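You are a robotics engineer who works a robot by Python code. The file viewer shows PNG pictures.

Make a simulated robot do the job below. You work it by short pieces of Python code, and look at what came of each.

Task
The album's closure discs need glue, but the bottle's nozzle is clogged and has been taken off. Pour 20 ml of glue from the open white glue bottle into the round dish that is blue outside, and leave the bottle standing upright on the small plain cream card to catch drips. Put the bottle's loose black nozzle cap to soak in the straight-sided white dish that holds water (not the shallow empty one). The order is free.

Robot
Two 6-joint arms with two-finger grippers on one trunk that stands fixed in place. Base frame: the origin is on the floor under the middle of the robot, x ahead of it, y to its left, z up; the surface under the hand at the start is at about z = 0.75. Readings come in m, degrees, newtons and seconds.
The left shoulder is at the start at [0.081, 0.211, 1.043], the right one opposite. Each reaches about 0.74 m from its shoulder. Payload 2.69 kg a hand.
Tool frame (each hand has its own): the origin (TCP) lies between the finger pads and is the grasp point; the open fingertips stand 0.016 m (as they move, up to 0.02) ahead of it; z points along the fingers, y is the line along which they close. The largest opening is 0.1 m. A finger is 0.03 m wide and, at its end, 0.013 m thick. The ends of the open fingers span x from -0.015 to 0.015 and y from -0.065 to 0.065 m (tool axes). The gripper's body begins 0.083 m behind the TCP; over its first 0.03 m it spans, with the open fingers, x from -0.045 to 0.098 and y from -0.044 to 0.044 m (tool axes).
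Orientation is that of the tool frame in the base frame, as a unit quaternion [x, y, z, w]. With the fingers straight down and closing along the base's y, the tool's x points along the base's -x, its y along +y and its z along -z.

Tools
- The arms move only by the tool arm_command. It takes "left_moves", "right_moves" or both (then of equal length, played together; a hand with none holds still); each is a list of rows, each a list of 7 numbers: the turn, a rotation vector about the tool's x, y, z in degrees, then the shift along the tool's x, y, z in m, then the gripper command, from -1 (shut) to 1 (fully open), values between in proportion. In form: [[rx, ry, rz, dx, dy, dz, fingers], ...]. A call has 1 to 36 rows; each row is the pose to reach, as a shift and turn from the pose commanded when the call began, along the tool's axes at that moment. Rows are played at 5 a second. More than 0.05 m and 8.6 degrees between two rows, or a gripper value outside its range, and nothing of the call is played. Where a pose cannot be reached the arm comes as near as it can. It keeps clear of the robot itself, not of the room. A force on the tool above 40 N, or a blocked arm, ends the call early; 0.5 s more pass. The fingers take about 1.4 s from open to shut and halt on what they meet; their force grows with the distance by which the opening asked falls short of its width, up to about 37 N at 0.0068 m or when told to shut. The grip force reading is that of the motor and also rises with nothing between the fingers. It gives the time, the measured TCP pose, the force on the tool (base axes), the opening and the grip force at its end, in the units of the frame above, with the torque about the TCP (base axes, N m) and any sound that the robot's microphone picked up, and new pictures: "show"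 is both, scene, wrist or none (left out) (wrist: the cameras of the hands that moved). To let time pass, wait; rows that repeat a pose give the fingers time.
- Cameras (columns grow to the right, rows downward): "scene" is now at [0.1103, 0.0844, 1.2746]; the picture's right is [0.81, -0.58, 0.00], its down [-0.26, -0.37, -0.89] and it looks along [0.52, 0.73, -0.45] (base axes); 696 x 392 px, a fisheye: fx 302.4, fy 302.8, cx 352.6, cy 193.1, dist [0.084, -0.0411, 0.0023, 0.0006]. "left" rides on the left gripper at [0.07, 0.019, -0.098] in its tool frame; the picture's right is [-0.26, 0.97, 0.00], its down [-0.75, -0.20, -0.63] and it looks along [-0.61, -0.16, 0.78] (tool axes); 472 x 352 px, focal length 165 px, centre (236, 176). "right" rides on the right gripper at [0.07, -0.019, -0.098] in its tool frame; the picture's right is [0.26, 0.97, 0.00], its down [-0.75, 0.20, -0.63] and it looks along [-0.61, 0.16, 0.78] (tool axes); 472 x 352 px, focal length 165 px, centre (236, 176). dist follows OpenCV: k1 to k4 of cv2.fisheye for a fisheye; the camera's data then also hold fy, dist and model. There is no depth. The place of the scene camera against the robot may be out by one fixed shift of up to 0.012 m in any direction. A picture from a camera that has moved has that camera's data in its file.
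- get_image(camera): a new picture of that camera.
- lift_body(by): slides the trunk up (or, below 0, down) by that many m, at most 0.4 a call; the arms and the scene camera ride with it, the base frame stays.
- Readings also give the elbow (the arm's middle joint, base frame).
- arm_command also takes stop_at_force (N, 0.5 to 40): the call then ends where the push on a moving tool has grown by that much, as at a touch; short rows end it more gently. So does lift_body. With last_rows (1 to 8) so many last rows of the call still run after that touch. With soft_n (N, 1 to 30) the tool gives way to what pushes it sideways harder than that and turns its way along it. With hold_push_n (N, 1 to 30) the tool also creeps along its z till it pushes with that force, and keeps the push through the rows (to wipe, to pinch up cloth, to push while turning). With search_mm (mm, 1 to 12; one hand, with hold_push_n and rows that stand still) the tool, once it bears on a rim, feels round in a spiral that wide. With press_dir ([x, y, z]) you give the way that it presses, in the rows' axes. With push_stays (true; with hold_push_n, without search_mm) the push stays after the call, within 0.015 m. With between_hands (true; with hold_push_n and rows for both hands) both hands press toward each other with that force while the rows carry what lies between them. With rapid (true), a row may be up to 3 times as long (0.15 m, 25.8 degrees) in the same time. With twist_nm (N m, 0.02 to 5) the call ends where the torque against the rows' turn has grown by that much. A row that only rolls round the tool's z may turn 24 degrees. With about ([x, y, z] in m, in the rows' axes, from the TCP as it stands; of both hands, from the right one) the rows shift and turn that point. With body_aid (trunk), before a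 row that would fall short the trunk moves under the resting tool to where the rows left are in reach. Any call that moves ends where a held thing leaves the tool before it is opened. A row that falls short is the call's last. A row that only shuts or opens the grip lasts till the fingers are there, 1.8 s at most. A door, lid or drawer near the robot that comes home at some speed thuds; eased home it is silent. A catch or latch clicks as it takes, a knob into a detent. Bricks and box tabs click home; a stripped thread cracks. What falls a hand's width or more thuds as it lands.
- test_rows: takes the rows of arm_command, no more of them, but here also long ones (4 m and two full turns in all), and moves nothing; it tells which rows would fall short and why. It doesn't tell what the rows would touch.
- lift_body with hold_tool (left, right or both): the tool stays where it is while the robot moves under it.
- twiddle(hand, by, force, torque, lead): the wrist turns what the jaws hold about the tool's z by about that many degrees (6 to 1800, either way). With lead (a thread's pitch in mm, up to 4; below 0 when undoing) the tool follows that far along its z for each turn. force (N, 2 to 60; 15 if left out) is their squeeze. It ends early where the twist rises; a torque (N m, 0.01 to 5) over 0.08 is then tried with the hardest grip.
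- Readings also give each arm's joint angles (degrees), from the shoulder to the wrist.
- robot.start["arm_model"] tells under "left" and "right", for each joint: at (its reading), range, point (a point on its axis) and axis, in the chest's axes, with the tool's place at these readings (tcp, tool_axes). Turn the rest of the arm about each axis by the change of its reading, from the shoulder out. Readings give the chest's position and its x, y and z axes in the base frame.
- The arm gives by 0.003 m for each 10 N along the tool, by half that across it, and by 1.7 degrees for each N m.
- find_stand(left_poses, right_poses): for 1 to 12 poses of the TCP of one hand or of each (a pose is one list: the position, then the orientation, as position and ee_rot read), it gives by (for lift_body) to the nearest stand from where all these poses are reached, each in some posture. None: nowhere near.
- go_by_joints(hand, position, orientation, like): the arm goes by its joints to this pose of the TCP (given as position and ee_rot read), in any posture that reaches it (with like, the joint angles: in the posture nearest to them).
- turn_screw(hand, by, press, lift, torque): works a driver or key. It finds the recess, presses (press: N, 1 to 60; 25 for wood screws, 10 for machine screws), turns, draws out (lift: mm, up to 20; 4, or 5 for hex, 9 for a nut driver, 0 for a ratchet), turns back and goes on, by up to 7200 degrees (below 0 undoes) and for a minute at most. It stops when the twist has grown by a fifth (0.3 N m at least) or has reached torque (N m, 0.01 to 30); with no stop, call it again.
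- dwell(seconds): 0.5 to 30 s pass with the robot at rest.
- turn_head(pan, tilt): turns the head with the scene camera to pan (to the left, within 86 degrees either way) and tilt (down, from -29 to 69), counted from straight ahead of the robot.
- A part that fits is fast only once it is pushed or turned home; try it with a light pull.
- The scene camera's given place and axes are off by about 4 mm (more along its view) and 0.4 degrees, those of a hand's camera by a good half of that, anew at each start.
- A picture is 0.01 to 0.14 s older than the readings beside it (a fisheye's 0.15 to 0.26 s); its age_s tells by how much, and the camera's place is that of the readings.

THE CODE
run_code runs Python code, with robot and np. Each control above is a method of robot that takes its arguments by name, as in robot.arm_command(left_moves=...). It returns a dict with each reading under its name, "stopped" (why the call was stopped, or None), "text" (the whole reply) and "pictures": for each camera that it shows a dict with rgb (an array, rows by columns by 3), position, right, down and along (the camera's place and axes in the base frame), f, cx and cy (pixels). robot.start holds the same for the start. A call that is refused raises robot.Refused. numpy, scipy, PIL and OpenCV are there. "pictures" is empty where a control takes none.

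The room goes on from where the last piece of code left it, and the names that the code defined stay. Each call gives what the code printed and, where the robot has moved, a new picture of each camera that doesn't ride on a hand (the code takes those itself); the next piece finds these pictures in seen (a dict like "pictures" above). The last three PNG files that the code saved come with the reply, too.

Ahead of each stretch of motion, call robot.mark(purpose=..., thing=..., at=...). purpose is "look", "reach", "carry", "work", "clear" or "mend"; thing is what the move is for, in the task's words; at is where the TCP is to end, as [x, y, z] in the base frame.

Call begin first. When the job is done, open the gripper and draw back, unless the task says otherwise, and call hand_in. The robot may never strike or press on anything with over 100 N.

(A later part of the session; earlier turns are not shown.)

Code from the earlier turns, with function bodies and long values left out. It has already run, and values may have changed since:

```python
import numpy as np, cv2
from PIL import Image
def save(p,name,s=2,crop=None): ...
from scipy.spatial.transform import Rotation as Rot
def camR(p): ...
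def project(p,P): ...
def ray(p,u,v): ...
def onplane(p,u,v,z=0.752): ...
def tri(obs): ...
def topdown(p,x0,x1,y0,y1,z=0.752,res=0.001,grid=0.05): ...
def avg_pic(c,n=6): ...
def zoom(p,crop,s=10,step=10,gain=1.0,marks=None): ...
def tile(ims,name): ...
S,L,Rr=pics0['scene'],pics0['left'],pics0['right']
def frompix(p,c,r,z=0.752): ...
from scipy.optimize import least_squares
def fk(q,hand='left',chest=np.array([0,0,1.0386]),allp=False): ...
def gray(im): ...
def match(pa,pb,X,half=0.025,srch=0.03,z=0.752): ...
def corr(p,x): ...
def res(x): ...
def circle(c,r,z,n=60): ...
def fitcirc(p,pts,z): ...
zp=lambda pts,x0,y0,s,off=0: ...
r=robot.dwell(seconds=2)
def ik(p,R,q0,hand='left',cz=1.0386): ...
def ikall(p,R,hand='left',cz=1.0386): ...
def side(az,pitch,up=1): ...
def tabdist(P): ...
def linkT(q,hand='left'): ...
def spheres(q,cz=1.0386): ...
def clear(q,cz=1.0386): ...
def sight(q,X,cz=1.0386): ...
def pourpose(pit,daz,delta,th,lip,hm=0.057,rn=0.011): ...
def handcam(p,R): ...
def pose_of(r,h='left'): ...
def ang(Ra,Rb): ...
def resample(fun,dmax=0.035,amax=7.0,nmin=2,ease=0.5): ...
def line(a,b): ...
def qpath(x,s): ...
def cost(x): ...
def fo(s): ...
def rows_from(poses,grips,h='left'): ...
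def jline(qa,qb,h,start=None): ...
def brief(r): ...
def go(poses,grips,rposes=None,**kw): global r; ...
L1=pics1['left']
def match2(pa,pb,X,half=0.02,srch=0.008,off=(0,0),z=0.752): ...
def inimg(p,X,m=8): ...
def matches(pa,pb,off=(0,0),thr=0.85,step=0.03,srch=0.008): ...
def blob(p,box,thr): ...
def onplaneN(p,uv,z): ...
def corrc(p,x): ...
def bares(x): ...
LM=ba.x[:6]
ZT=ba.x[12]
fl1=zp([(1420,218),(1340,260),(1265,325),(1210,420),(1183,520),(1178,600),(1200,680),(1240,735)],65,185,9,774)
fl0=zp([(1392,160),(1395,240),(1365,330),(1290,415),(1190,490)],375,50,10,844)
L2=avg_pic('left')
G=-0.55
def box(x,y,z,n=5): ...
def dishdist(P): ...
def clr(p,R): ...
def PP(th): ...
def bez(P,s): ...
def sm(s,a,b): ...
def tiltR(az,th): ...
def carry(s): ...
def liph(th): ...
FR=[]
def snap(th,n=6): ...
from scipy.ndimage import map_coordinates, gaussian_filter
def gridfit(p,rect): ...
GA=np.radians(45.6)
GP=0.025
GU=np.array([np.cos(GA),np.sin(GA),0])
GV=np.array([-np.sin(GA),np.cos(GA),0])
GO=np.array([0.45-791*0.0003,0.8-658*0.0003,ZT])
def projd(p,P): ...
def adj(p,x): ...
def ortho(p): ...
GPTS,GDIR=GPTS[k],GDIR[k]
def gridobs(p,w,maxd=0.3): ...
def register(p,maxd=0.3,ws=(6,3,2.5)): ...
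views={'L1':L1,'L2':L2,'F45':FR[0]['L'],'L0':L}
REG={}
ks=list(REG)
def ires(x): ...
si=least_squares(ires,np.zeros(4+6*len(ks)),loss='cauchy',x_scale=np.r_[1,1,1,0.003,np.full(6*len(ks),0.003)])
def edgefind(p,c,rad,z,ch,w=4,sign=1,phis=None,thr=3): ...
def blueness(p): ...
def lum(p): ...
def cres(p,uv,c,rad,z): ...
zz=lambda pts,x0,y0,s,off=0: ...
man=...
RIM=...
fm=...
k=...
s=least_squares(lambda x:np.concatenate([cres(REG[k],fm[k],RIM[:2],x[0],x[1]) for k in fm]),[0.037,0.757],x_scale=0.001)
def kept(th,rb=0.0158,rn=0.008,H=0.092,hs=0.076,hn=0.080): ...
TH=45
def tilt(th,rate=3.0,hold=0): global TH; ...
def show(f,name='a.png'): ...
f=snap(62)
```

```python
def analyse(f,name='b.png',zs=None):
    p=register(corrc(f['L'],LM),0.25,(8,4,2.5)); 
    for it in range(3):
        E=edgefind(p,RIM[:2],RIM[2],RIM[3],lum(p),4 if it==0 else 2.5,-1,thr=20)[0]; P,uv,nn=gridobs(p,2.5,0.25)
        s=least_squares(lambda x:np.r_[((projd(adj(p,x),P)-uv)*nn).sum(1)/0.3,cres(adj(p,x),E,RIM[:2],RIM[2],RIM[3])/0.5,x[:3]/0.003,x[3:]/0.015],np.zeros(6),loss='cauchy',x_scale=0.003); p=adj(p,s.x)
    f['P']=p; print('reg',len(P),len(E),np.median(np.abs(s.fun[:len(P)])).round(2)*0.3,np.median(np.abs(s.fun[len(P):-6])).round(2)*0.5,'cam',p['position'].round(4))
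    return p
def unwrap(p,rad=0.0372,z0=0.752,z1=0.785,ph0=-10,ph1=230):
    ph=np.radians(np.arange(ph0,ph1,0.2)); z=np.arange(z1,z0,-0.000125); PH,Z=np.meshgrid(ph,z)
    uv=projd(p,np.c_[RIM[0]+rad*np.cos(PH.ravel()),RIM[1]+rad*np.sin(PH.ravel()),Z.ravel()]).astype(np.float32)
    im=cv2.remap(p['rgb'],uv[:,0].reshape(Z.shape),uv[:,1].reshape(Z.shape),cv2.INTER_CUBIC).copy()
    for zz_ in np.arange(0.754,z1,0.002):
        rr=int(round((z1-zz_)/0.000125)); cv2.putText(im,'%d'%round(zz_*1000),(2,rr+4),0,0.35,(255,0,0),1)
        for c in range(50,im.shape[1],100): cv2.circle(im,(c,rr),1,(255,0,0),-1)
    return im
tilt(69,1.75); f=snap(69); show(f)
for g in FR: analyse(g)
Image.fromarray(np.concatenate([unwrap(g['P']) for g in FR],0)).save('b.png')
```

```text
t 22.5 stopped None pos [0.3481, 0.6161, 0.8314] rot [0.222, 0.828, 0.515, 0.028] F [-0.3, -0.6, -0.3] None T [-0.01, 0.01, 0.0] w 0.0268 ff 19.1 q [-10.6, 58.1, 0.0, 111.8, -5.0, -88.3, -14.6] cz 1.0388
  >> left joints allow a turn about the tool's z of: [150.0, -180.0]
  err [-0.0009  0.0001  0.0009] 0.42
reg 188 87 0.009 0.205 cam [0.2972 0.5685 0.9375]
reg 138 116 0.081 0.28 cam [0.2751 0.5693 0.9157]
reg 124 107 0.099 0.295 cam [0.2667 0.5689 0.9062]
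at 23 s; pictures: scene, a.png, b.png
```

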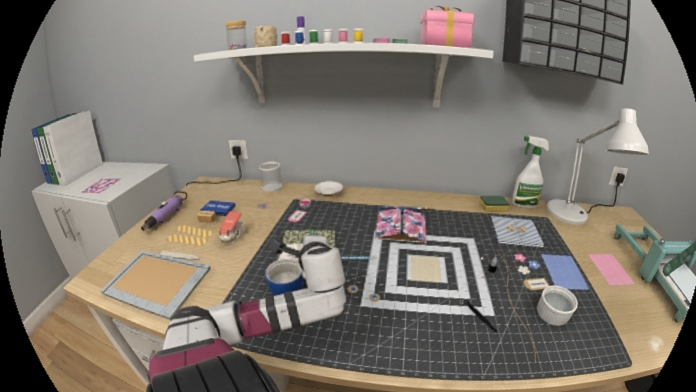

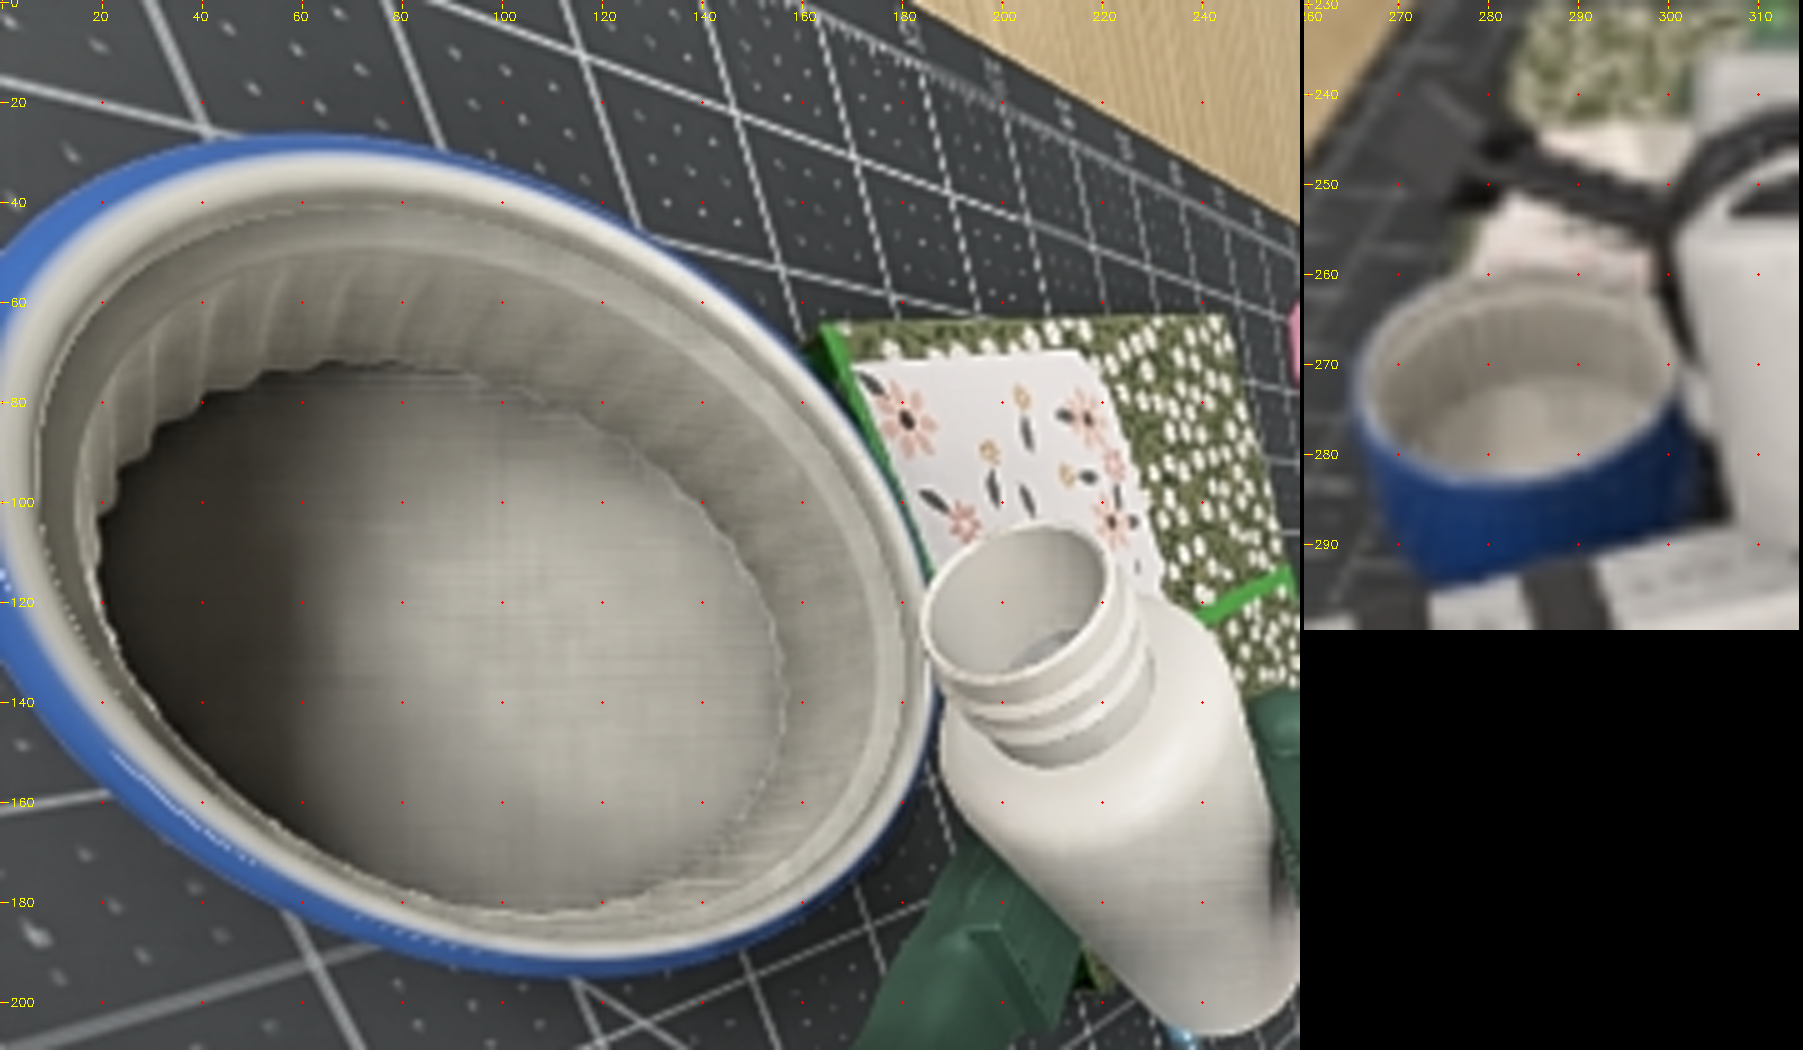

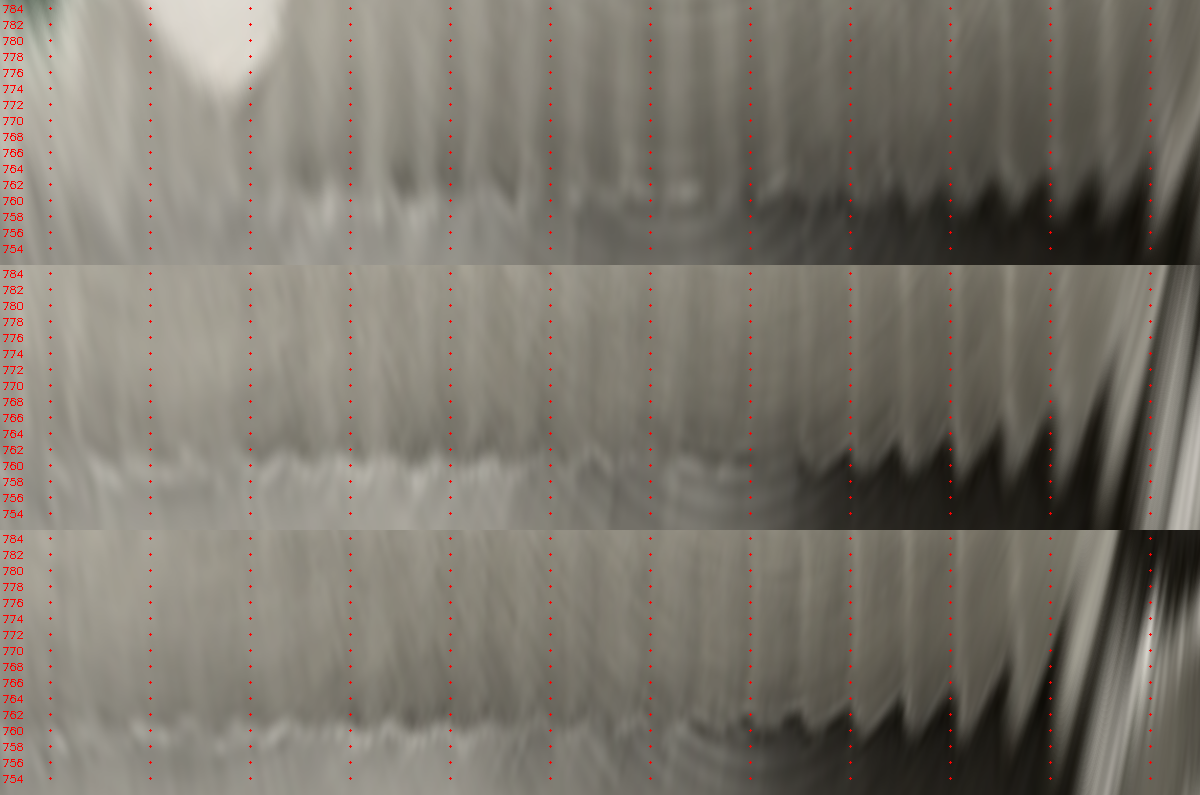

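```python
def step(th,rate=1.5,hold=0,k=3):
    tilt(th,rate,hold); f=snap(th,4); show(f); analyse(f)
    Image.fromarray(np.concatenate([unwrap(g['P']) for g in FR[-k:]],0)).save('b.png'); return f
f=step(73.5)
```

```text
t 26.5 stopped None pos [0.352, 0.6152, 0.8317] rot [0.2, 0.826, 0.523, 0.06] F [0.7, -0.1, -0.7] None T [0.01, 0.0, -0.02] w 0.0268 ff 18.6 q [-12.0, 58.0, 0.0, 111.9, -6.9, -85.3, -9.8] cz 1.0388
  >> left joints allow a turn about the tool's z of: [160.0, -180.0]
  err [ 0.0022 -0.0008  0.0013] 0.28
reg 100 90 0.09 0.205 cam [0.2627 0.5686 0.8992]
at 27 s; pictures: scene, a.png, b.png
```

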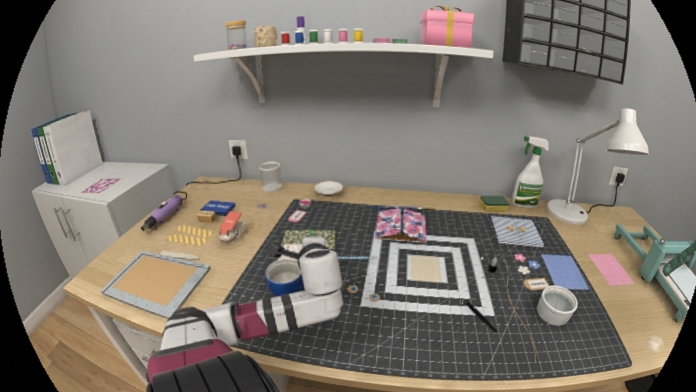

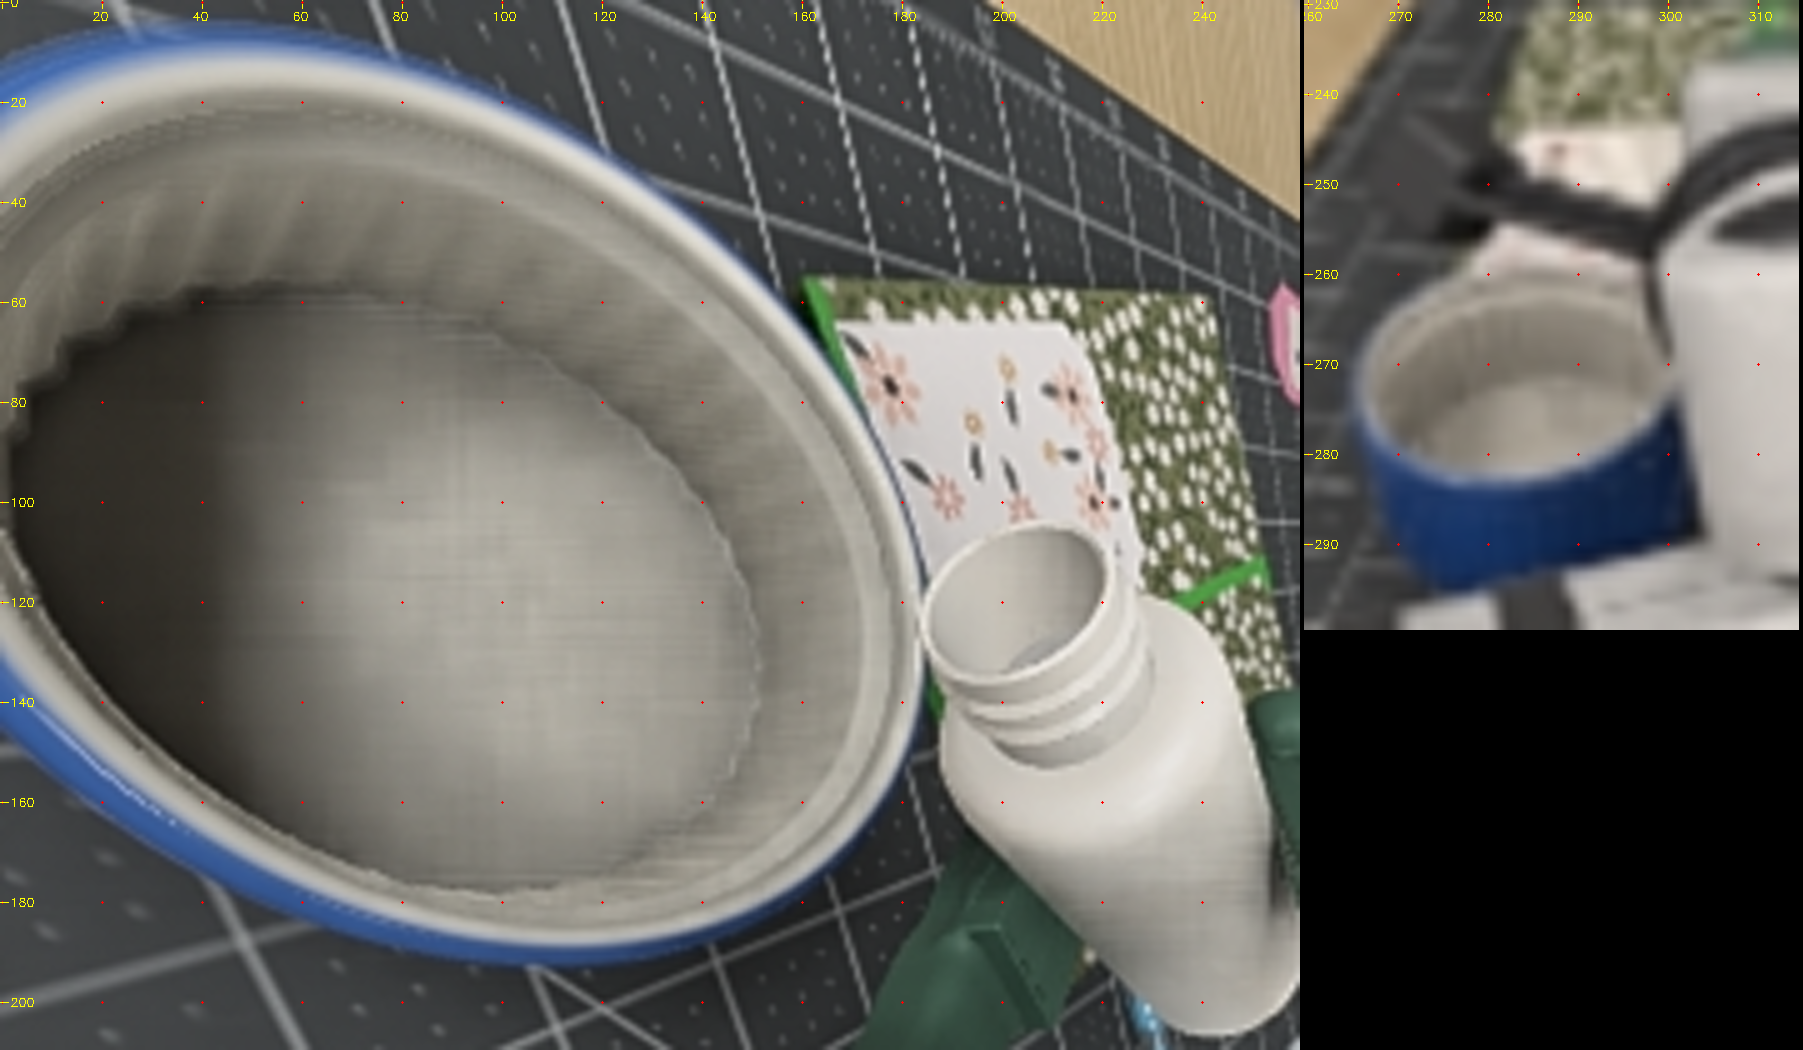

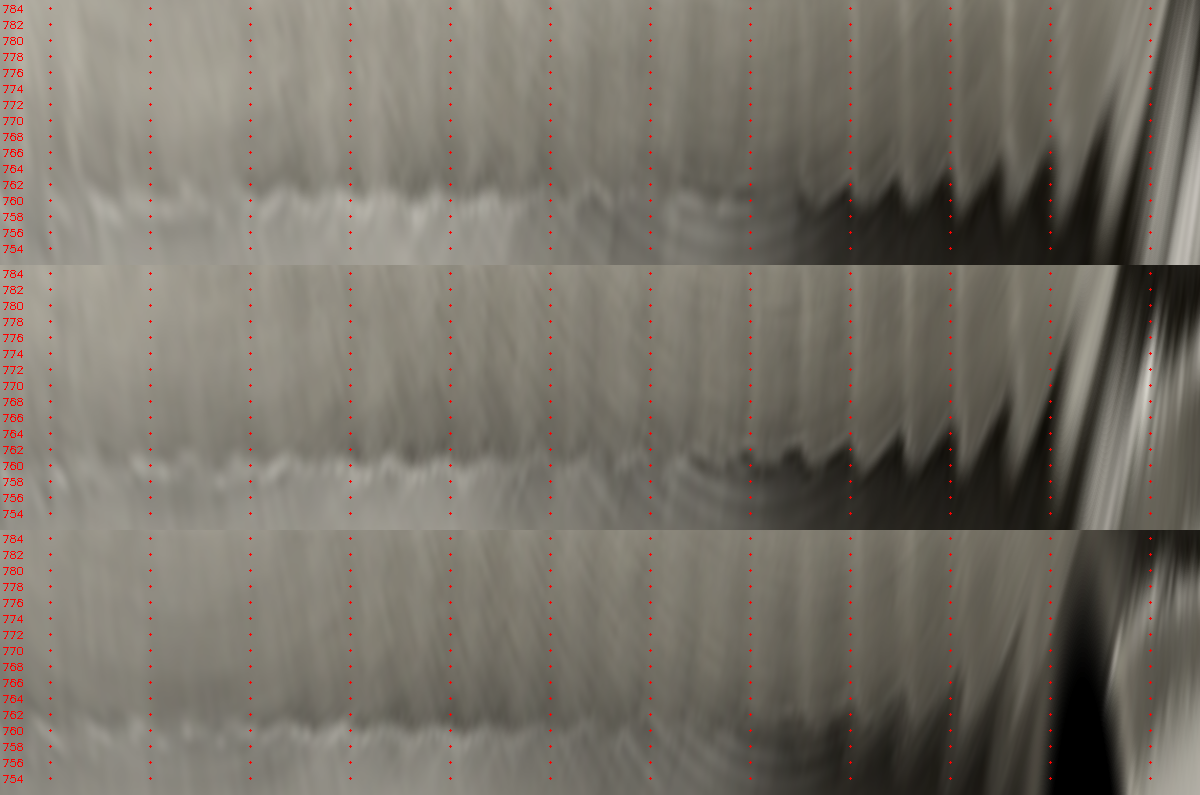

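```python
def snap(th,n=3):
    S_=robot.get_image(camera='scene')['pictures']['scene']
    for i in range(n): L_=robot.get_image(camera='left')['pictures']['left']
    f=dict(th=th,t=r['time_s'],r=r,L=L_,S=S_); FR.append(f); return f
f0=snap(73.5,1); analyse(f0)
f=step(76.5)
tile([zoom(g['L'],(160,90,240,160),7) for g in (FR[2],f0,f)],'c.png')
```

```text
reg 99 97 0.093 0.205 cam [0.2624 0.5686 0.8987]
t 30.5 stopped None pos [0.3505, 0.6158, 0.8305] rot [0.186, 0.824, 0.528, 0.083] F [0.1, -0.7, -1.0] None T [0.0, 0.03, 0.0] w 0.0268 ff 18.6 q [-13.4, 58.3, 0.0, 111.9, -8.0, -83.3, -6.0] cz 1.0388
  >> left joints allow a turn about the tool's z of: [160.0, -170.0]
  err [ 0.0004 -0.0002  0.0001] 0.21
reg 89 84 0.084 0.195 cam [0.2588 0.569  0.894 ]
at 31 s; pictures: scene, a.png, b.png, c.png
```

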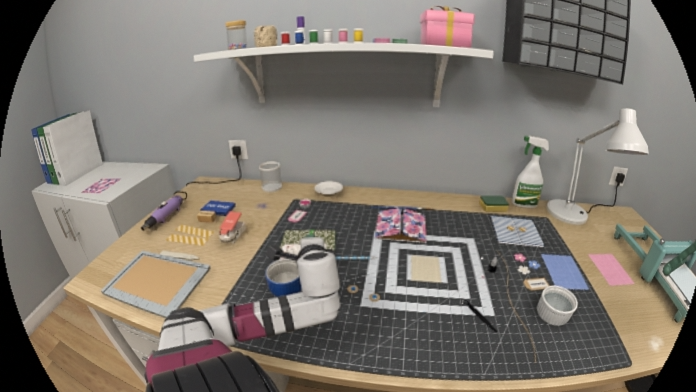

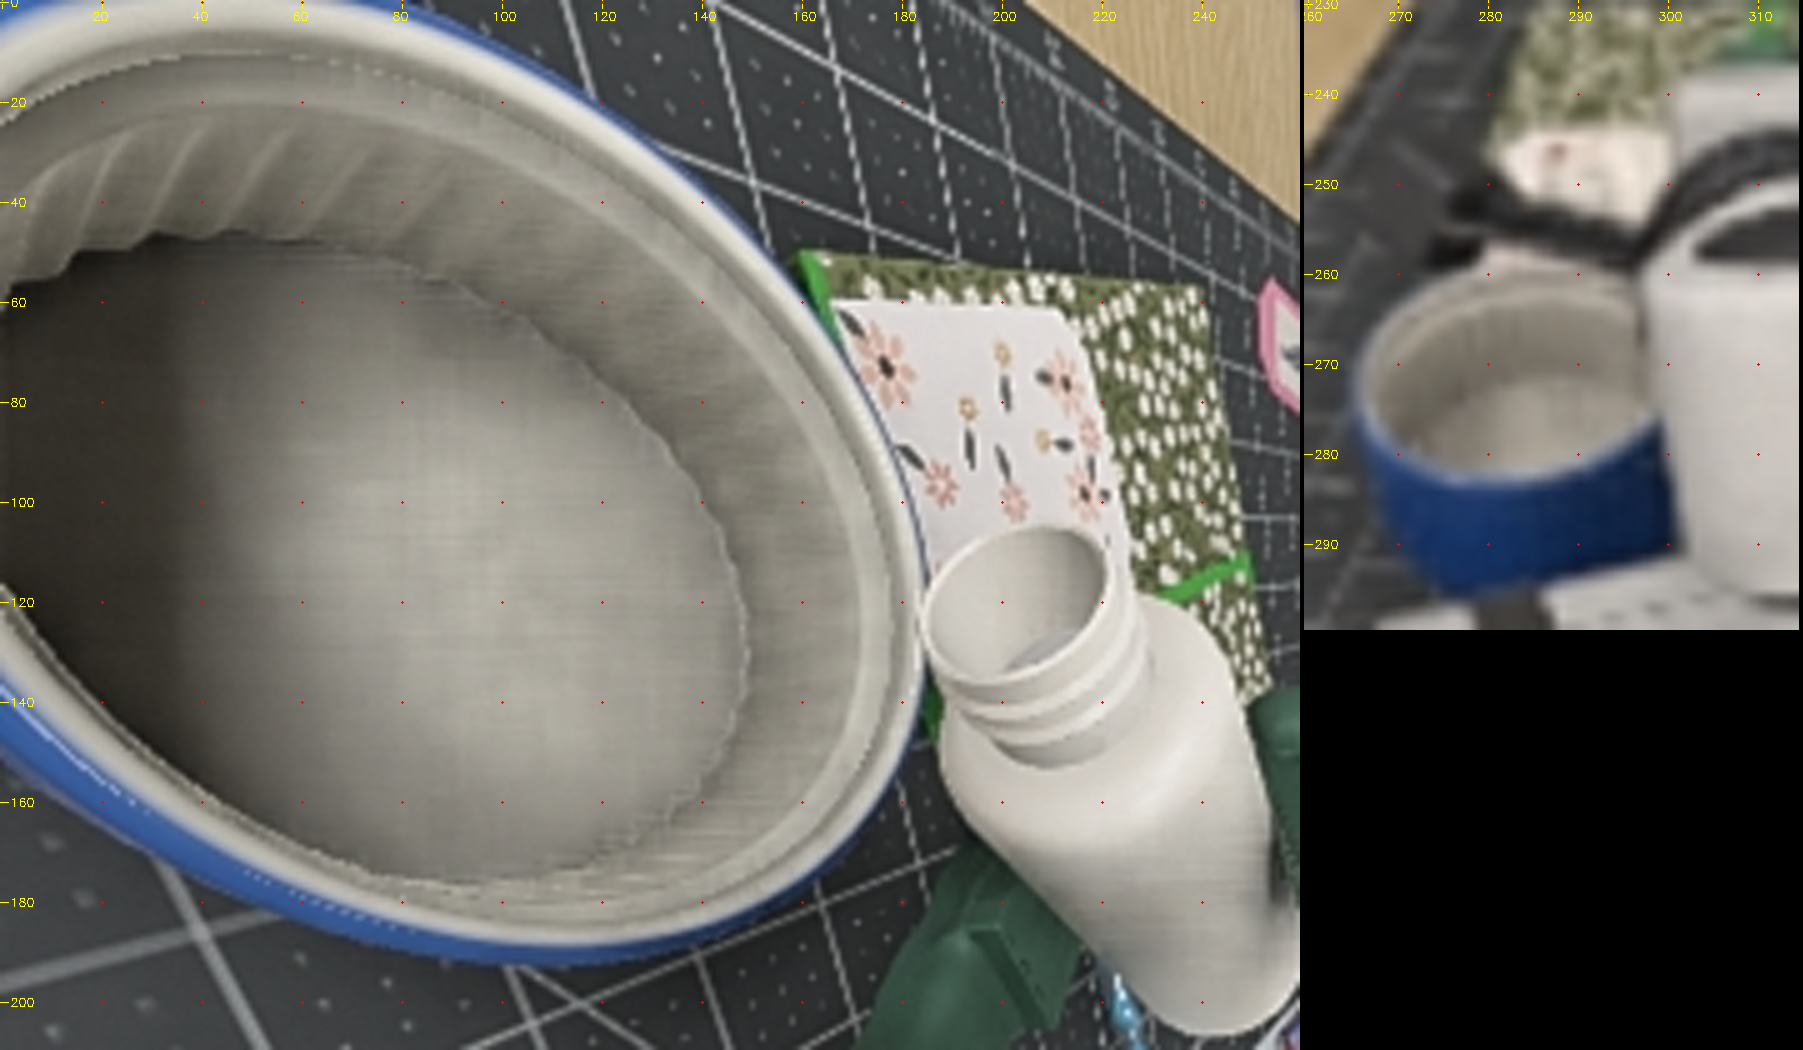

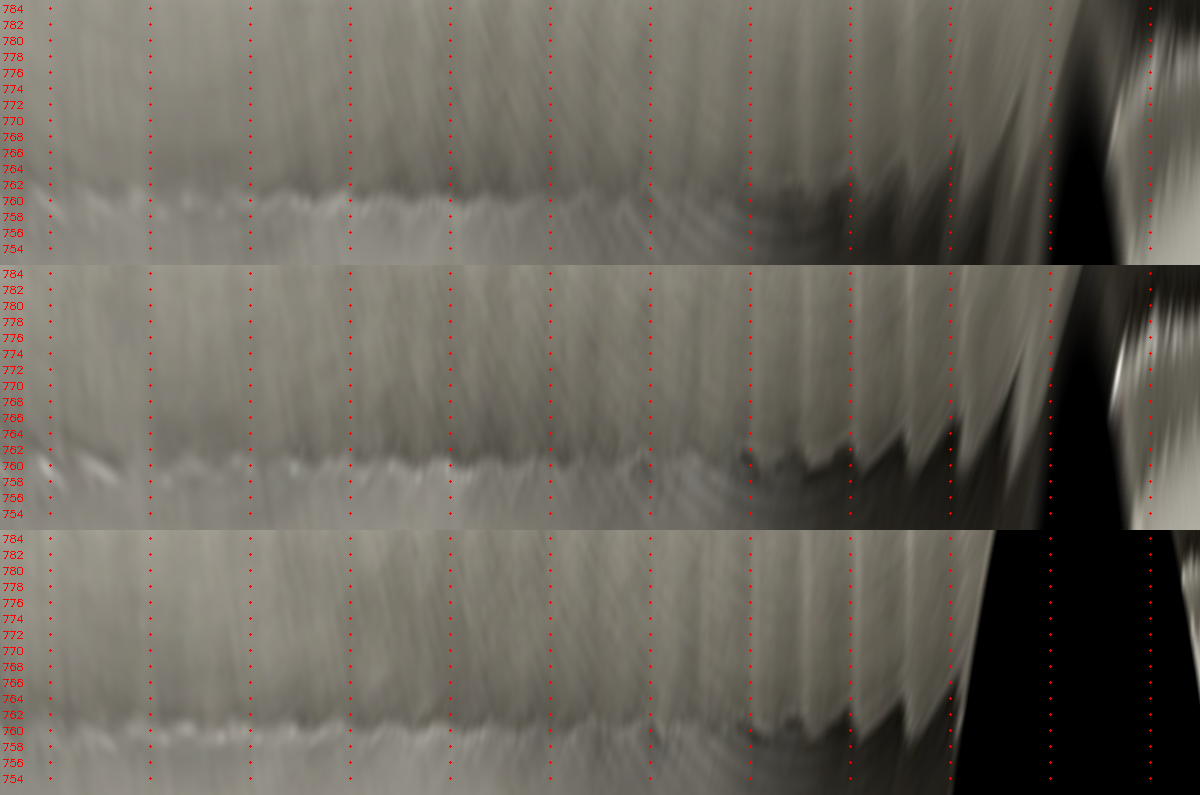

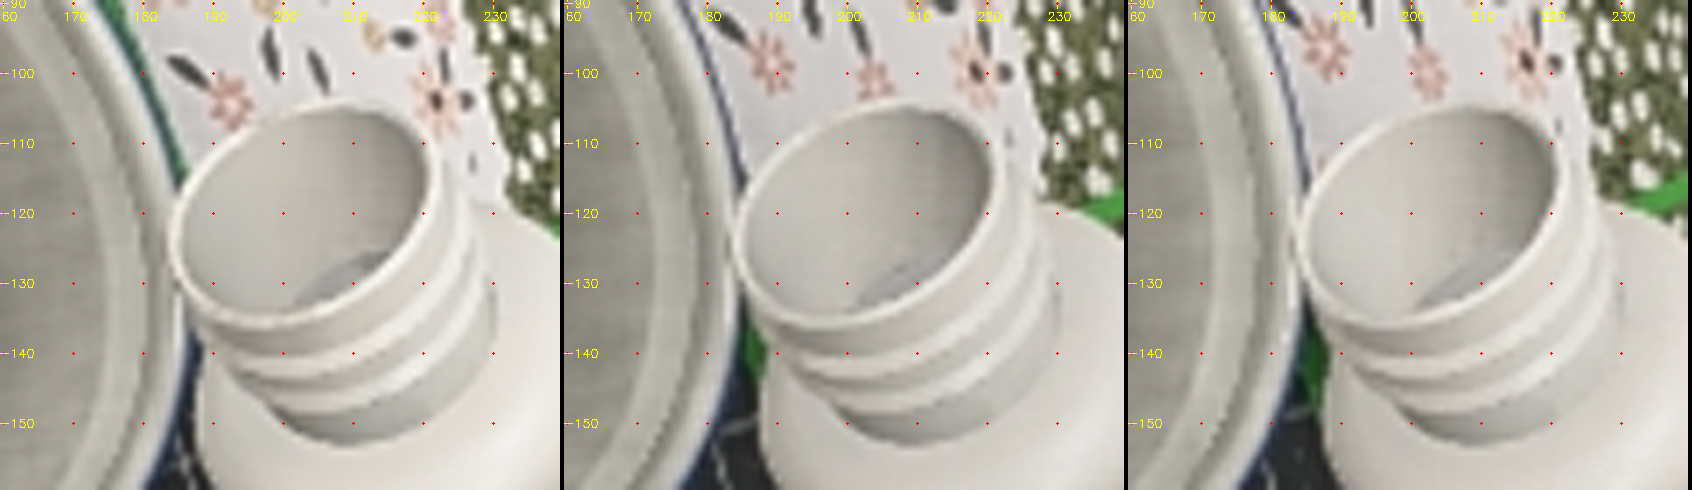

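```python
def liph(th): return np.interp(th,[35,45,60,75,76.5,90,110],[0.084,0.074,0.058,0.043,0.0416,0.040,0.040])
f0=snap(76.5,1)
f=step(79.5)
tile([zoom(g['L'],(100,80,240,170),6) for g in (f0,f)],'c.png')
```

```text
t 34.2 stopped None pos [0.3518, 0.615, 0.8341] rot [0.172, 0.822, 0.533, 0.104] F [0.3, 0.2, -0.9] None T [0.0, 0.01, 0.01] w 0.0268 ff 18.4 q [-14.3, 58.4, 0.0, 112.3, -9.4, -81.8, -2.8] cz 1.0388
  >> left joints allow a turn about the tool's z of: [170.0, -170.0]
  err [ 0.0016 -0.001   0.0011] 0.2
reg 84 80 0.099 0.2 cam [0.2561 0.5678 0.8912]
Traceback (most recent call last):
  File "code30", line 4, in <module>
    f=step(79.5)
  File "code28", line 4, in step
    Image.fromarray(np.concatenate([unwrap(g['P']) for g in FR[-k:]],0)).save('b.png'); return f
                                           ~^^^^^
KeyError: 'P'
at 34 s; pictures: scene, a.png
```

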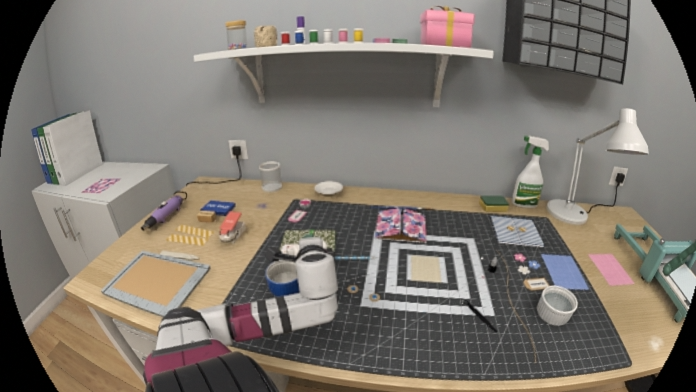

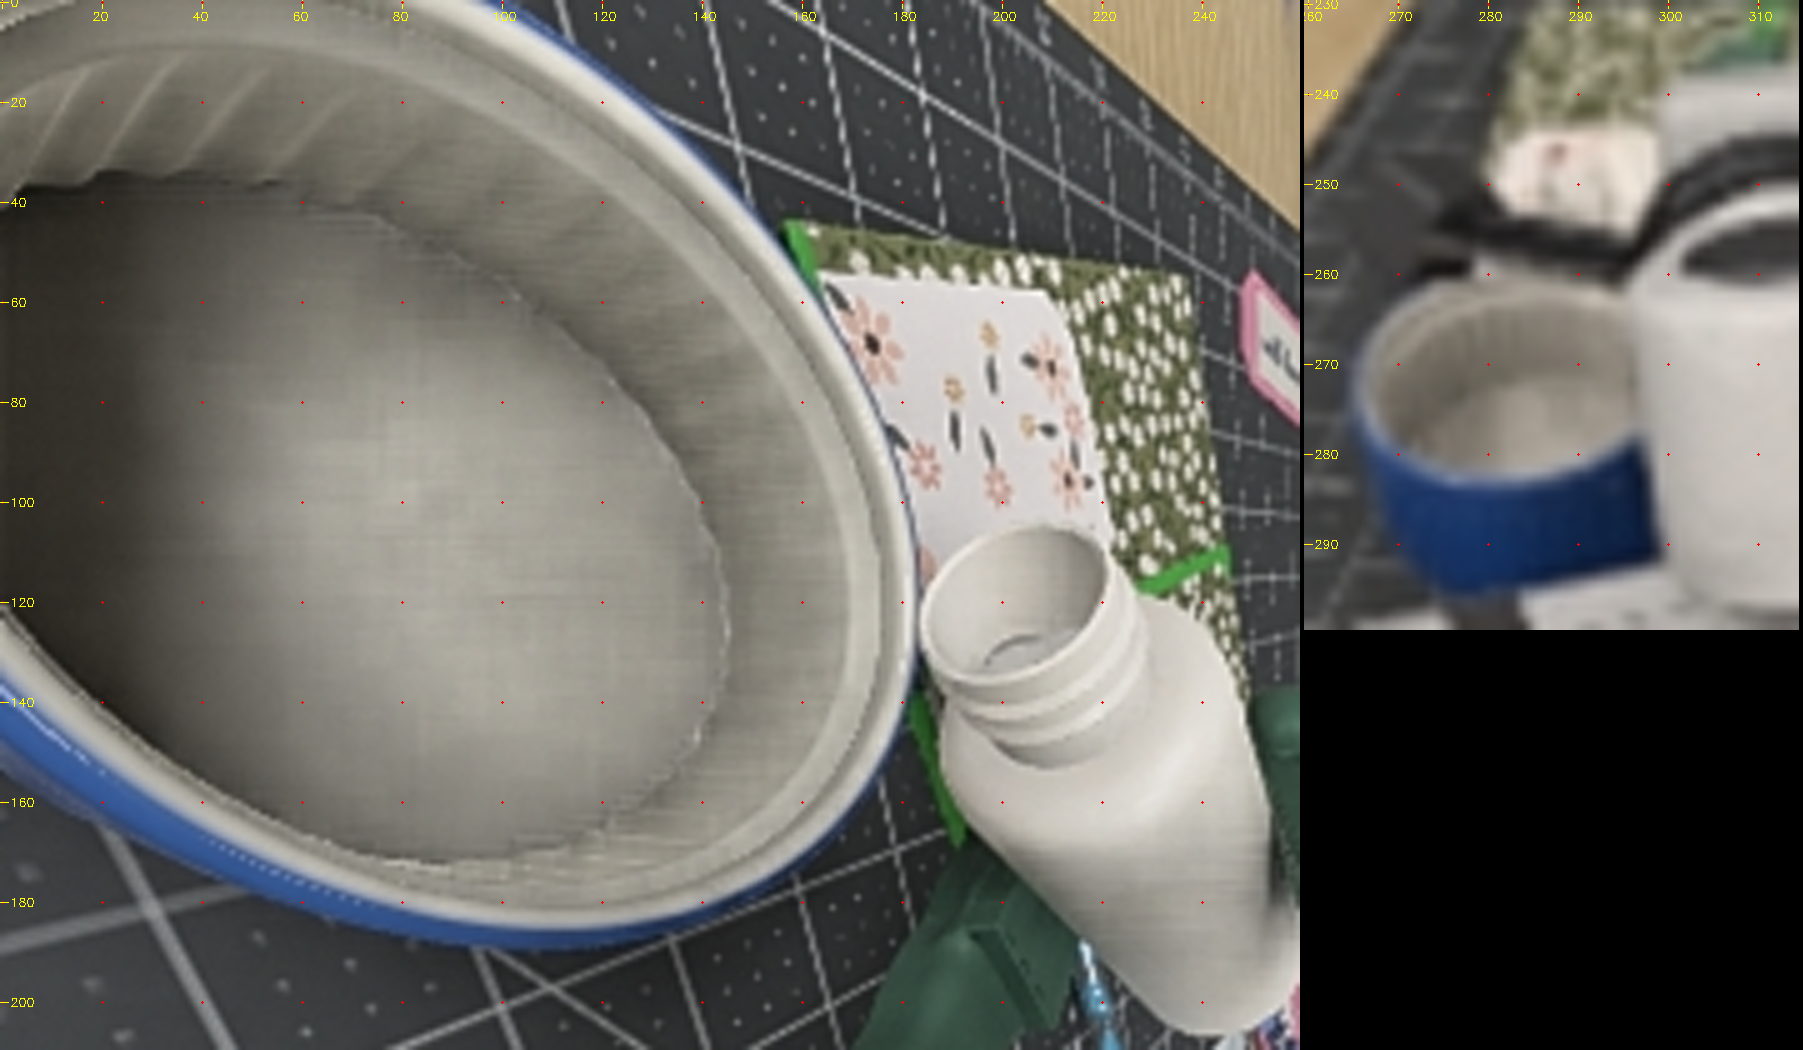

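```python
def step(th,rate=1.5,hold=0,k=3):
    f0=snap(TH,1); tilt(th,rate,hold); f=snap(th,4); show(f)
    for g in FR[-k:]:
        if 'P' not in g: analyse(g)
    Image.fromarray(np.concatenate([unwrap(g['P']) for g in FR[-k:]],0)).save('b.png')
    tile([zoom(g['L'],(100,80,240,170),6) for g in (f0,f)],'c.png'); return f
f=step(82.5)
```

```text
t 38.0 stopped None pos [0.3528, 0.616, 0.8366] rot [0.157, 0.82, 0.535, 0.126] F [0.3, -0.5, -0.7] None T [-0.02, 0.0, 0.02] w 0.0268 ff 18.5 q [-15.6, 59.3, 0.0, 112.4, -10.2, -80.0, 1.5] cz 1.0388
  >> left joints allow a turn about the tool's z of: [170.0, -170.0]
  err [0.0026 0.     0.001 ] 0.23
reg 82 80 0.10200000000000001 0.195 cam [0.256  0.5685 0.8913]
reg 73 78 0.10200000000000001 0.195 cam [0.2536 0.5688 0.8887]
at 38 s; pictures: scene, a.png, b.png, c.png
```

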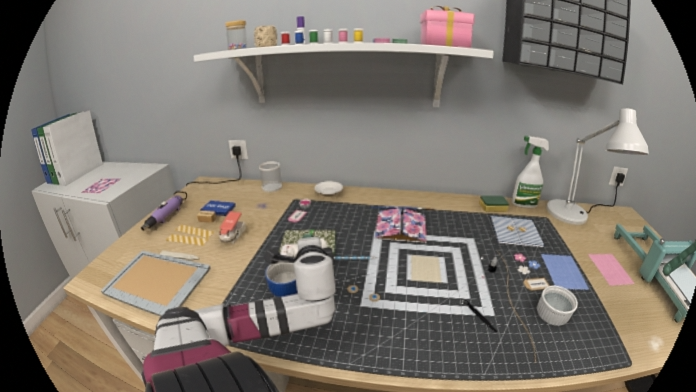

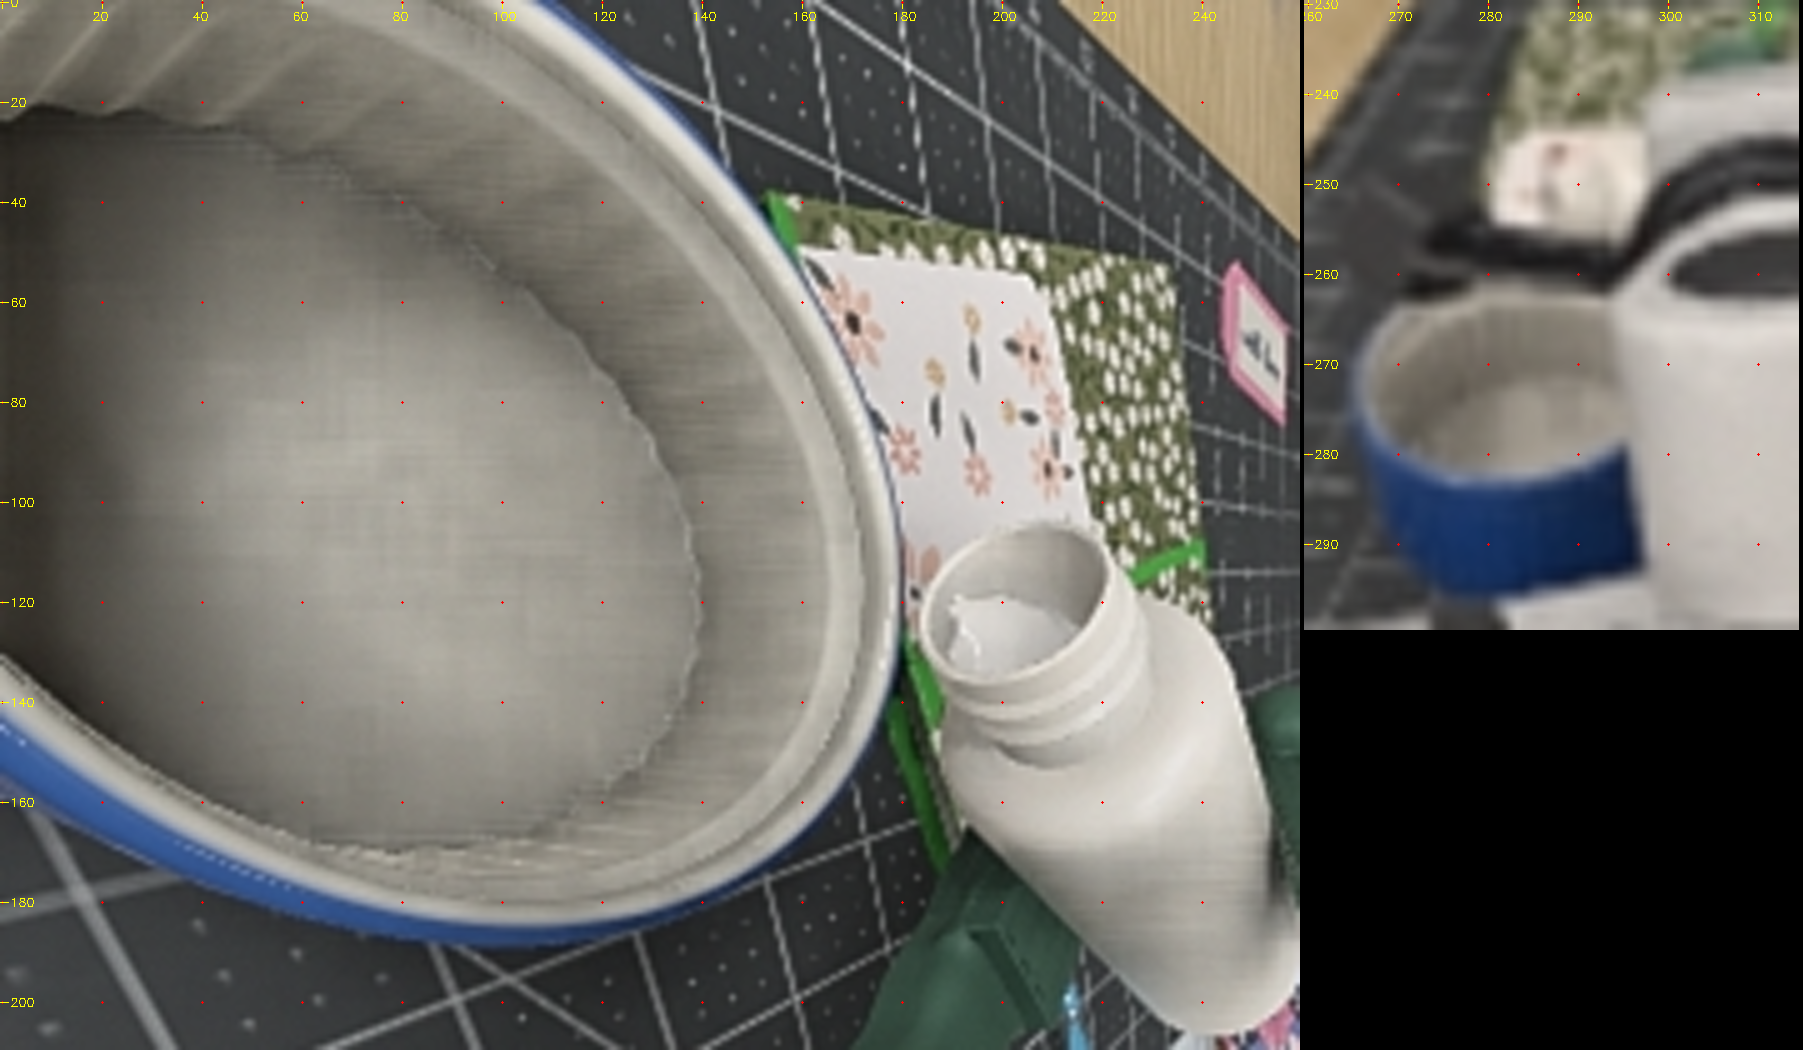

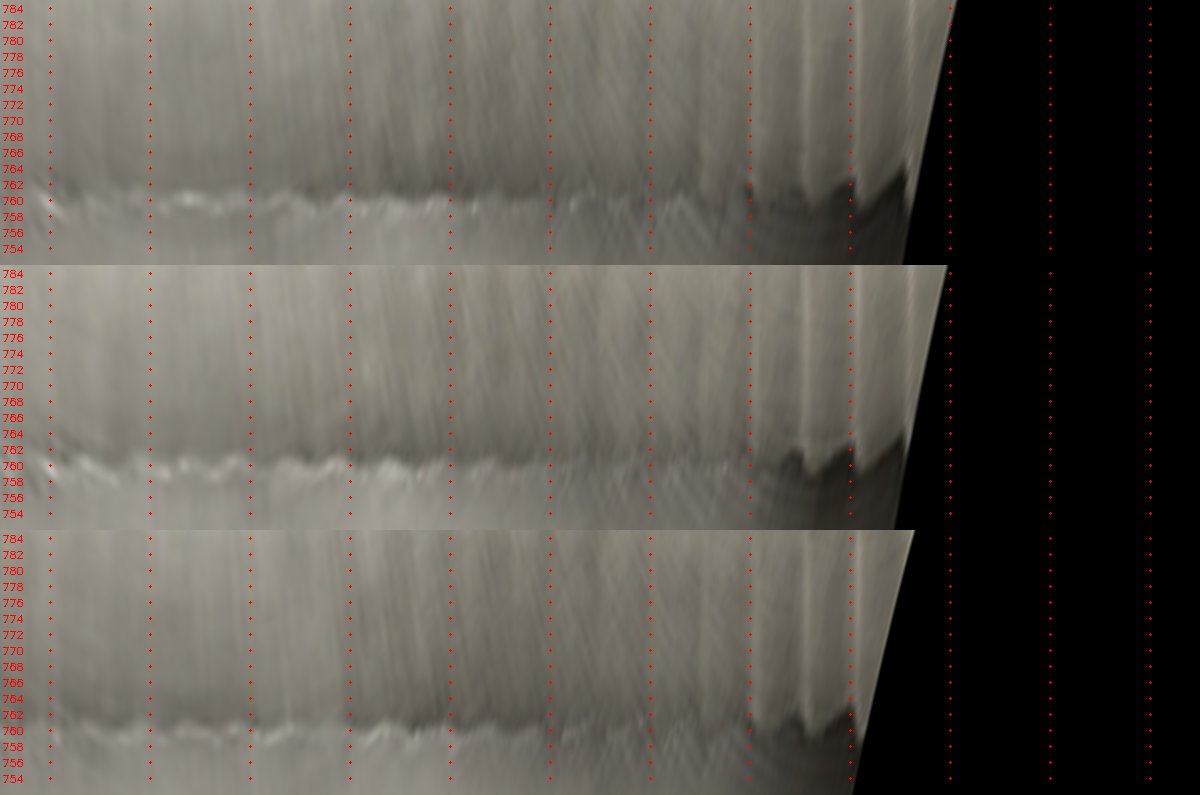

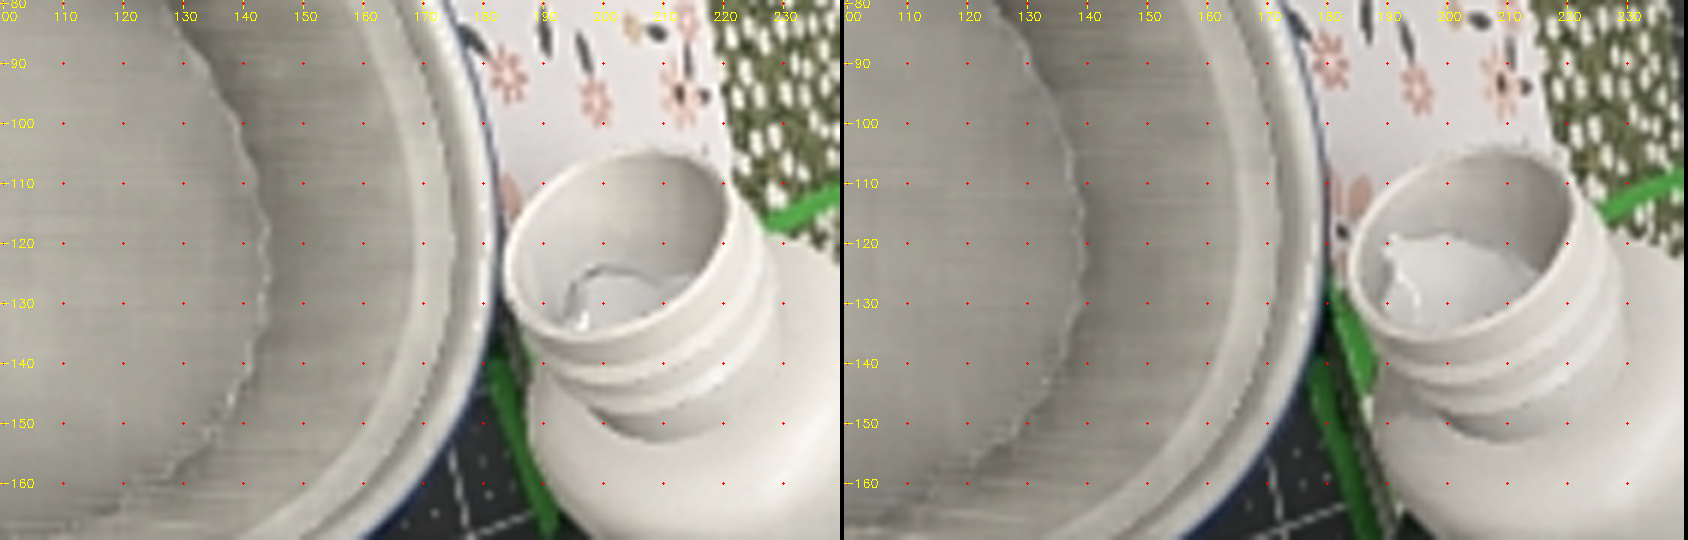

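```python
f=step(86)
```

```text
t 41.9 stopped None pos [0.3521, 0.6153, 0.8382] rot [0.139, 0.814, 0.543, 0.152] F [0.6, 0.3, 0.3] None T [0.02, 0.02, -0.03] w 0.0268 ff 18.8 q [-17.0, 59.5, 0.0, 112.5, -12.3, -78.1, 5.9] cz 1.0388
  >> left joints allow a turn about the tool's z of: [170.0, -160.0]
  err [ 0.0021 -0.0007 -0.0004] 0.28
reg 74 78 0.099 0.2 cam [0.2535 0.5688 0.8886]
reg 72 75 0.10200000000000001 0.2 cam [0.2498 0.5684 0.8849]
at 42 s; pictures: scene, a.png, b.png, c.png
```

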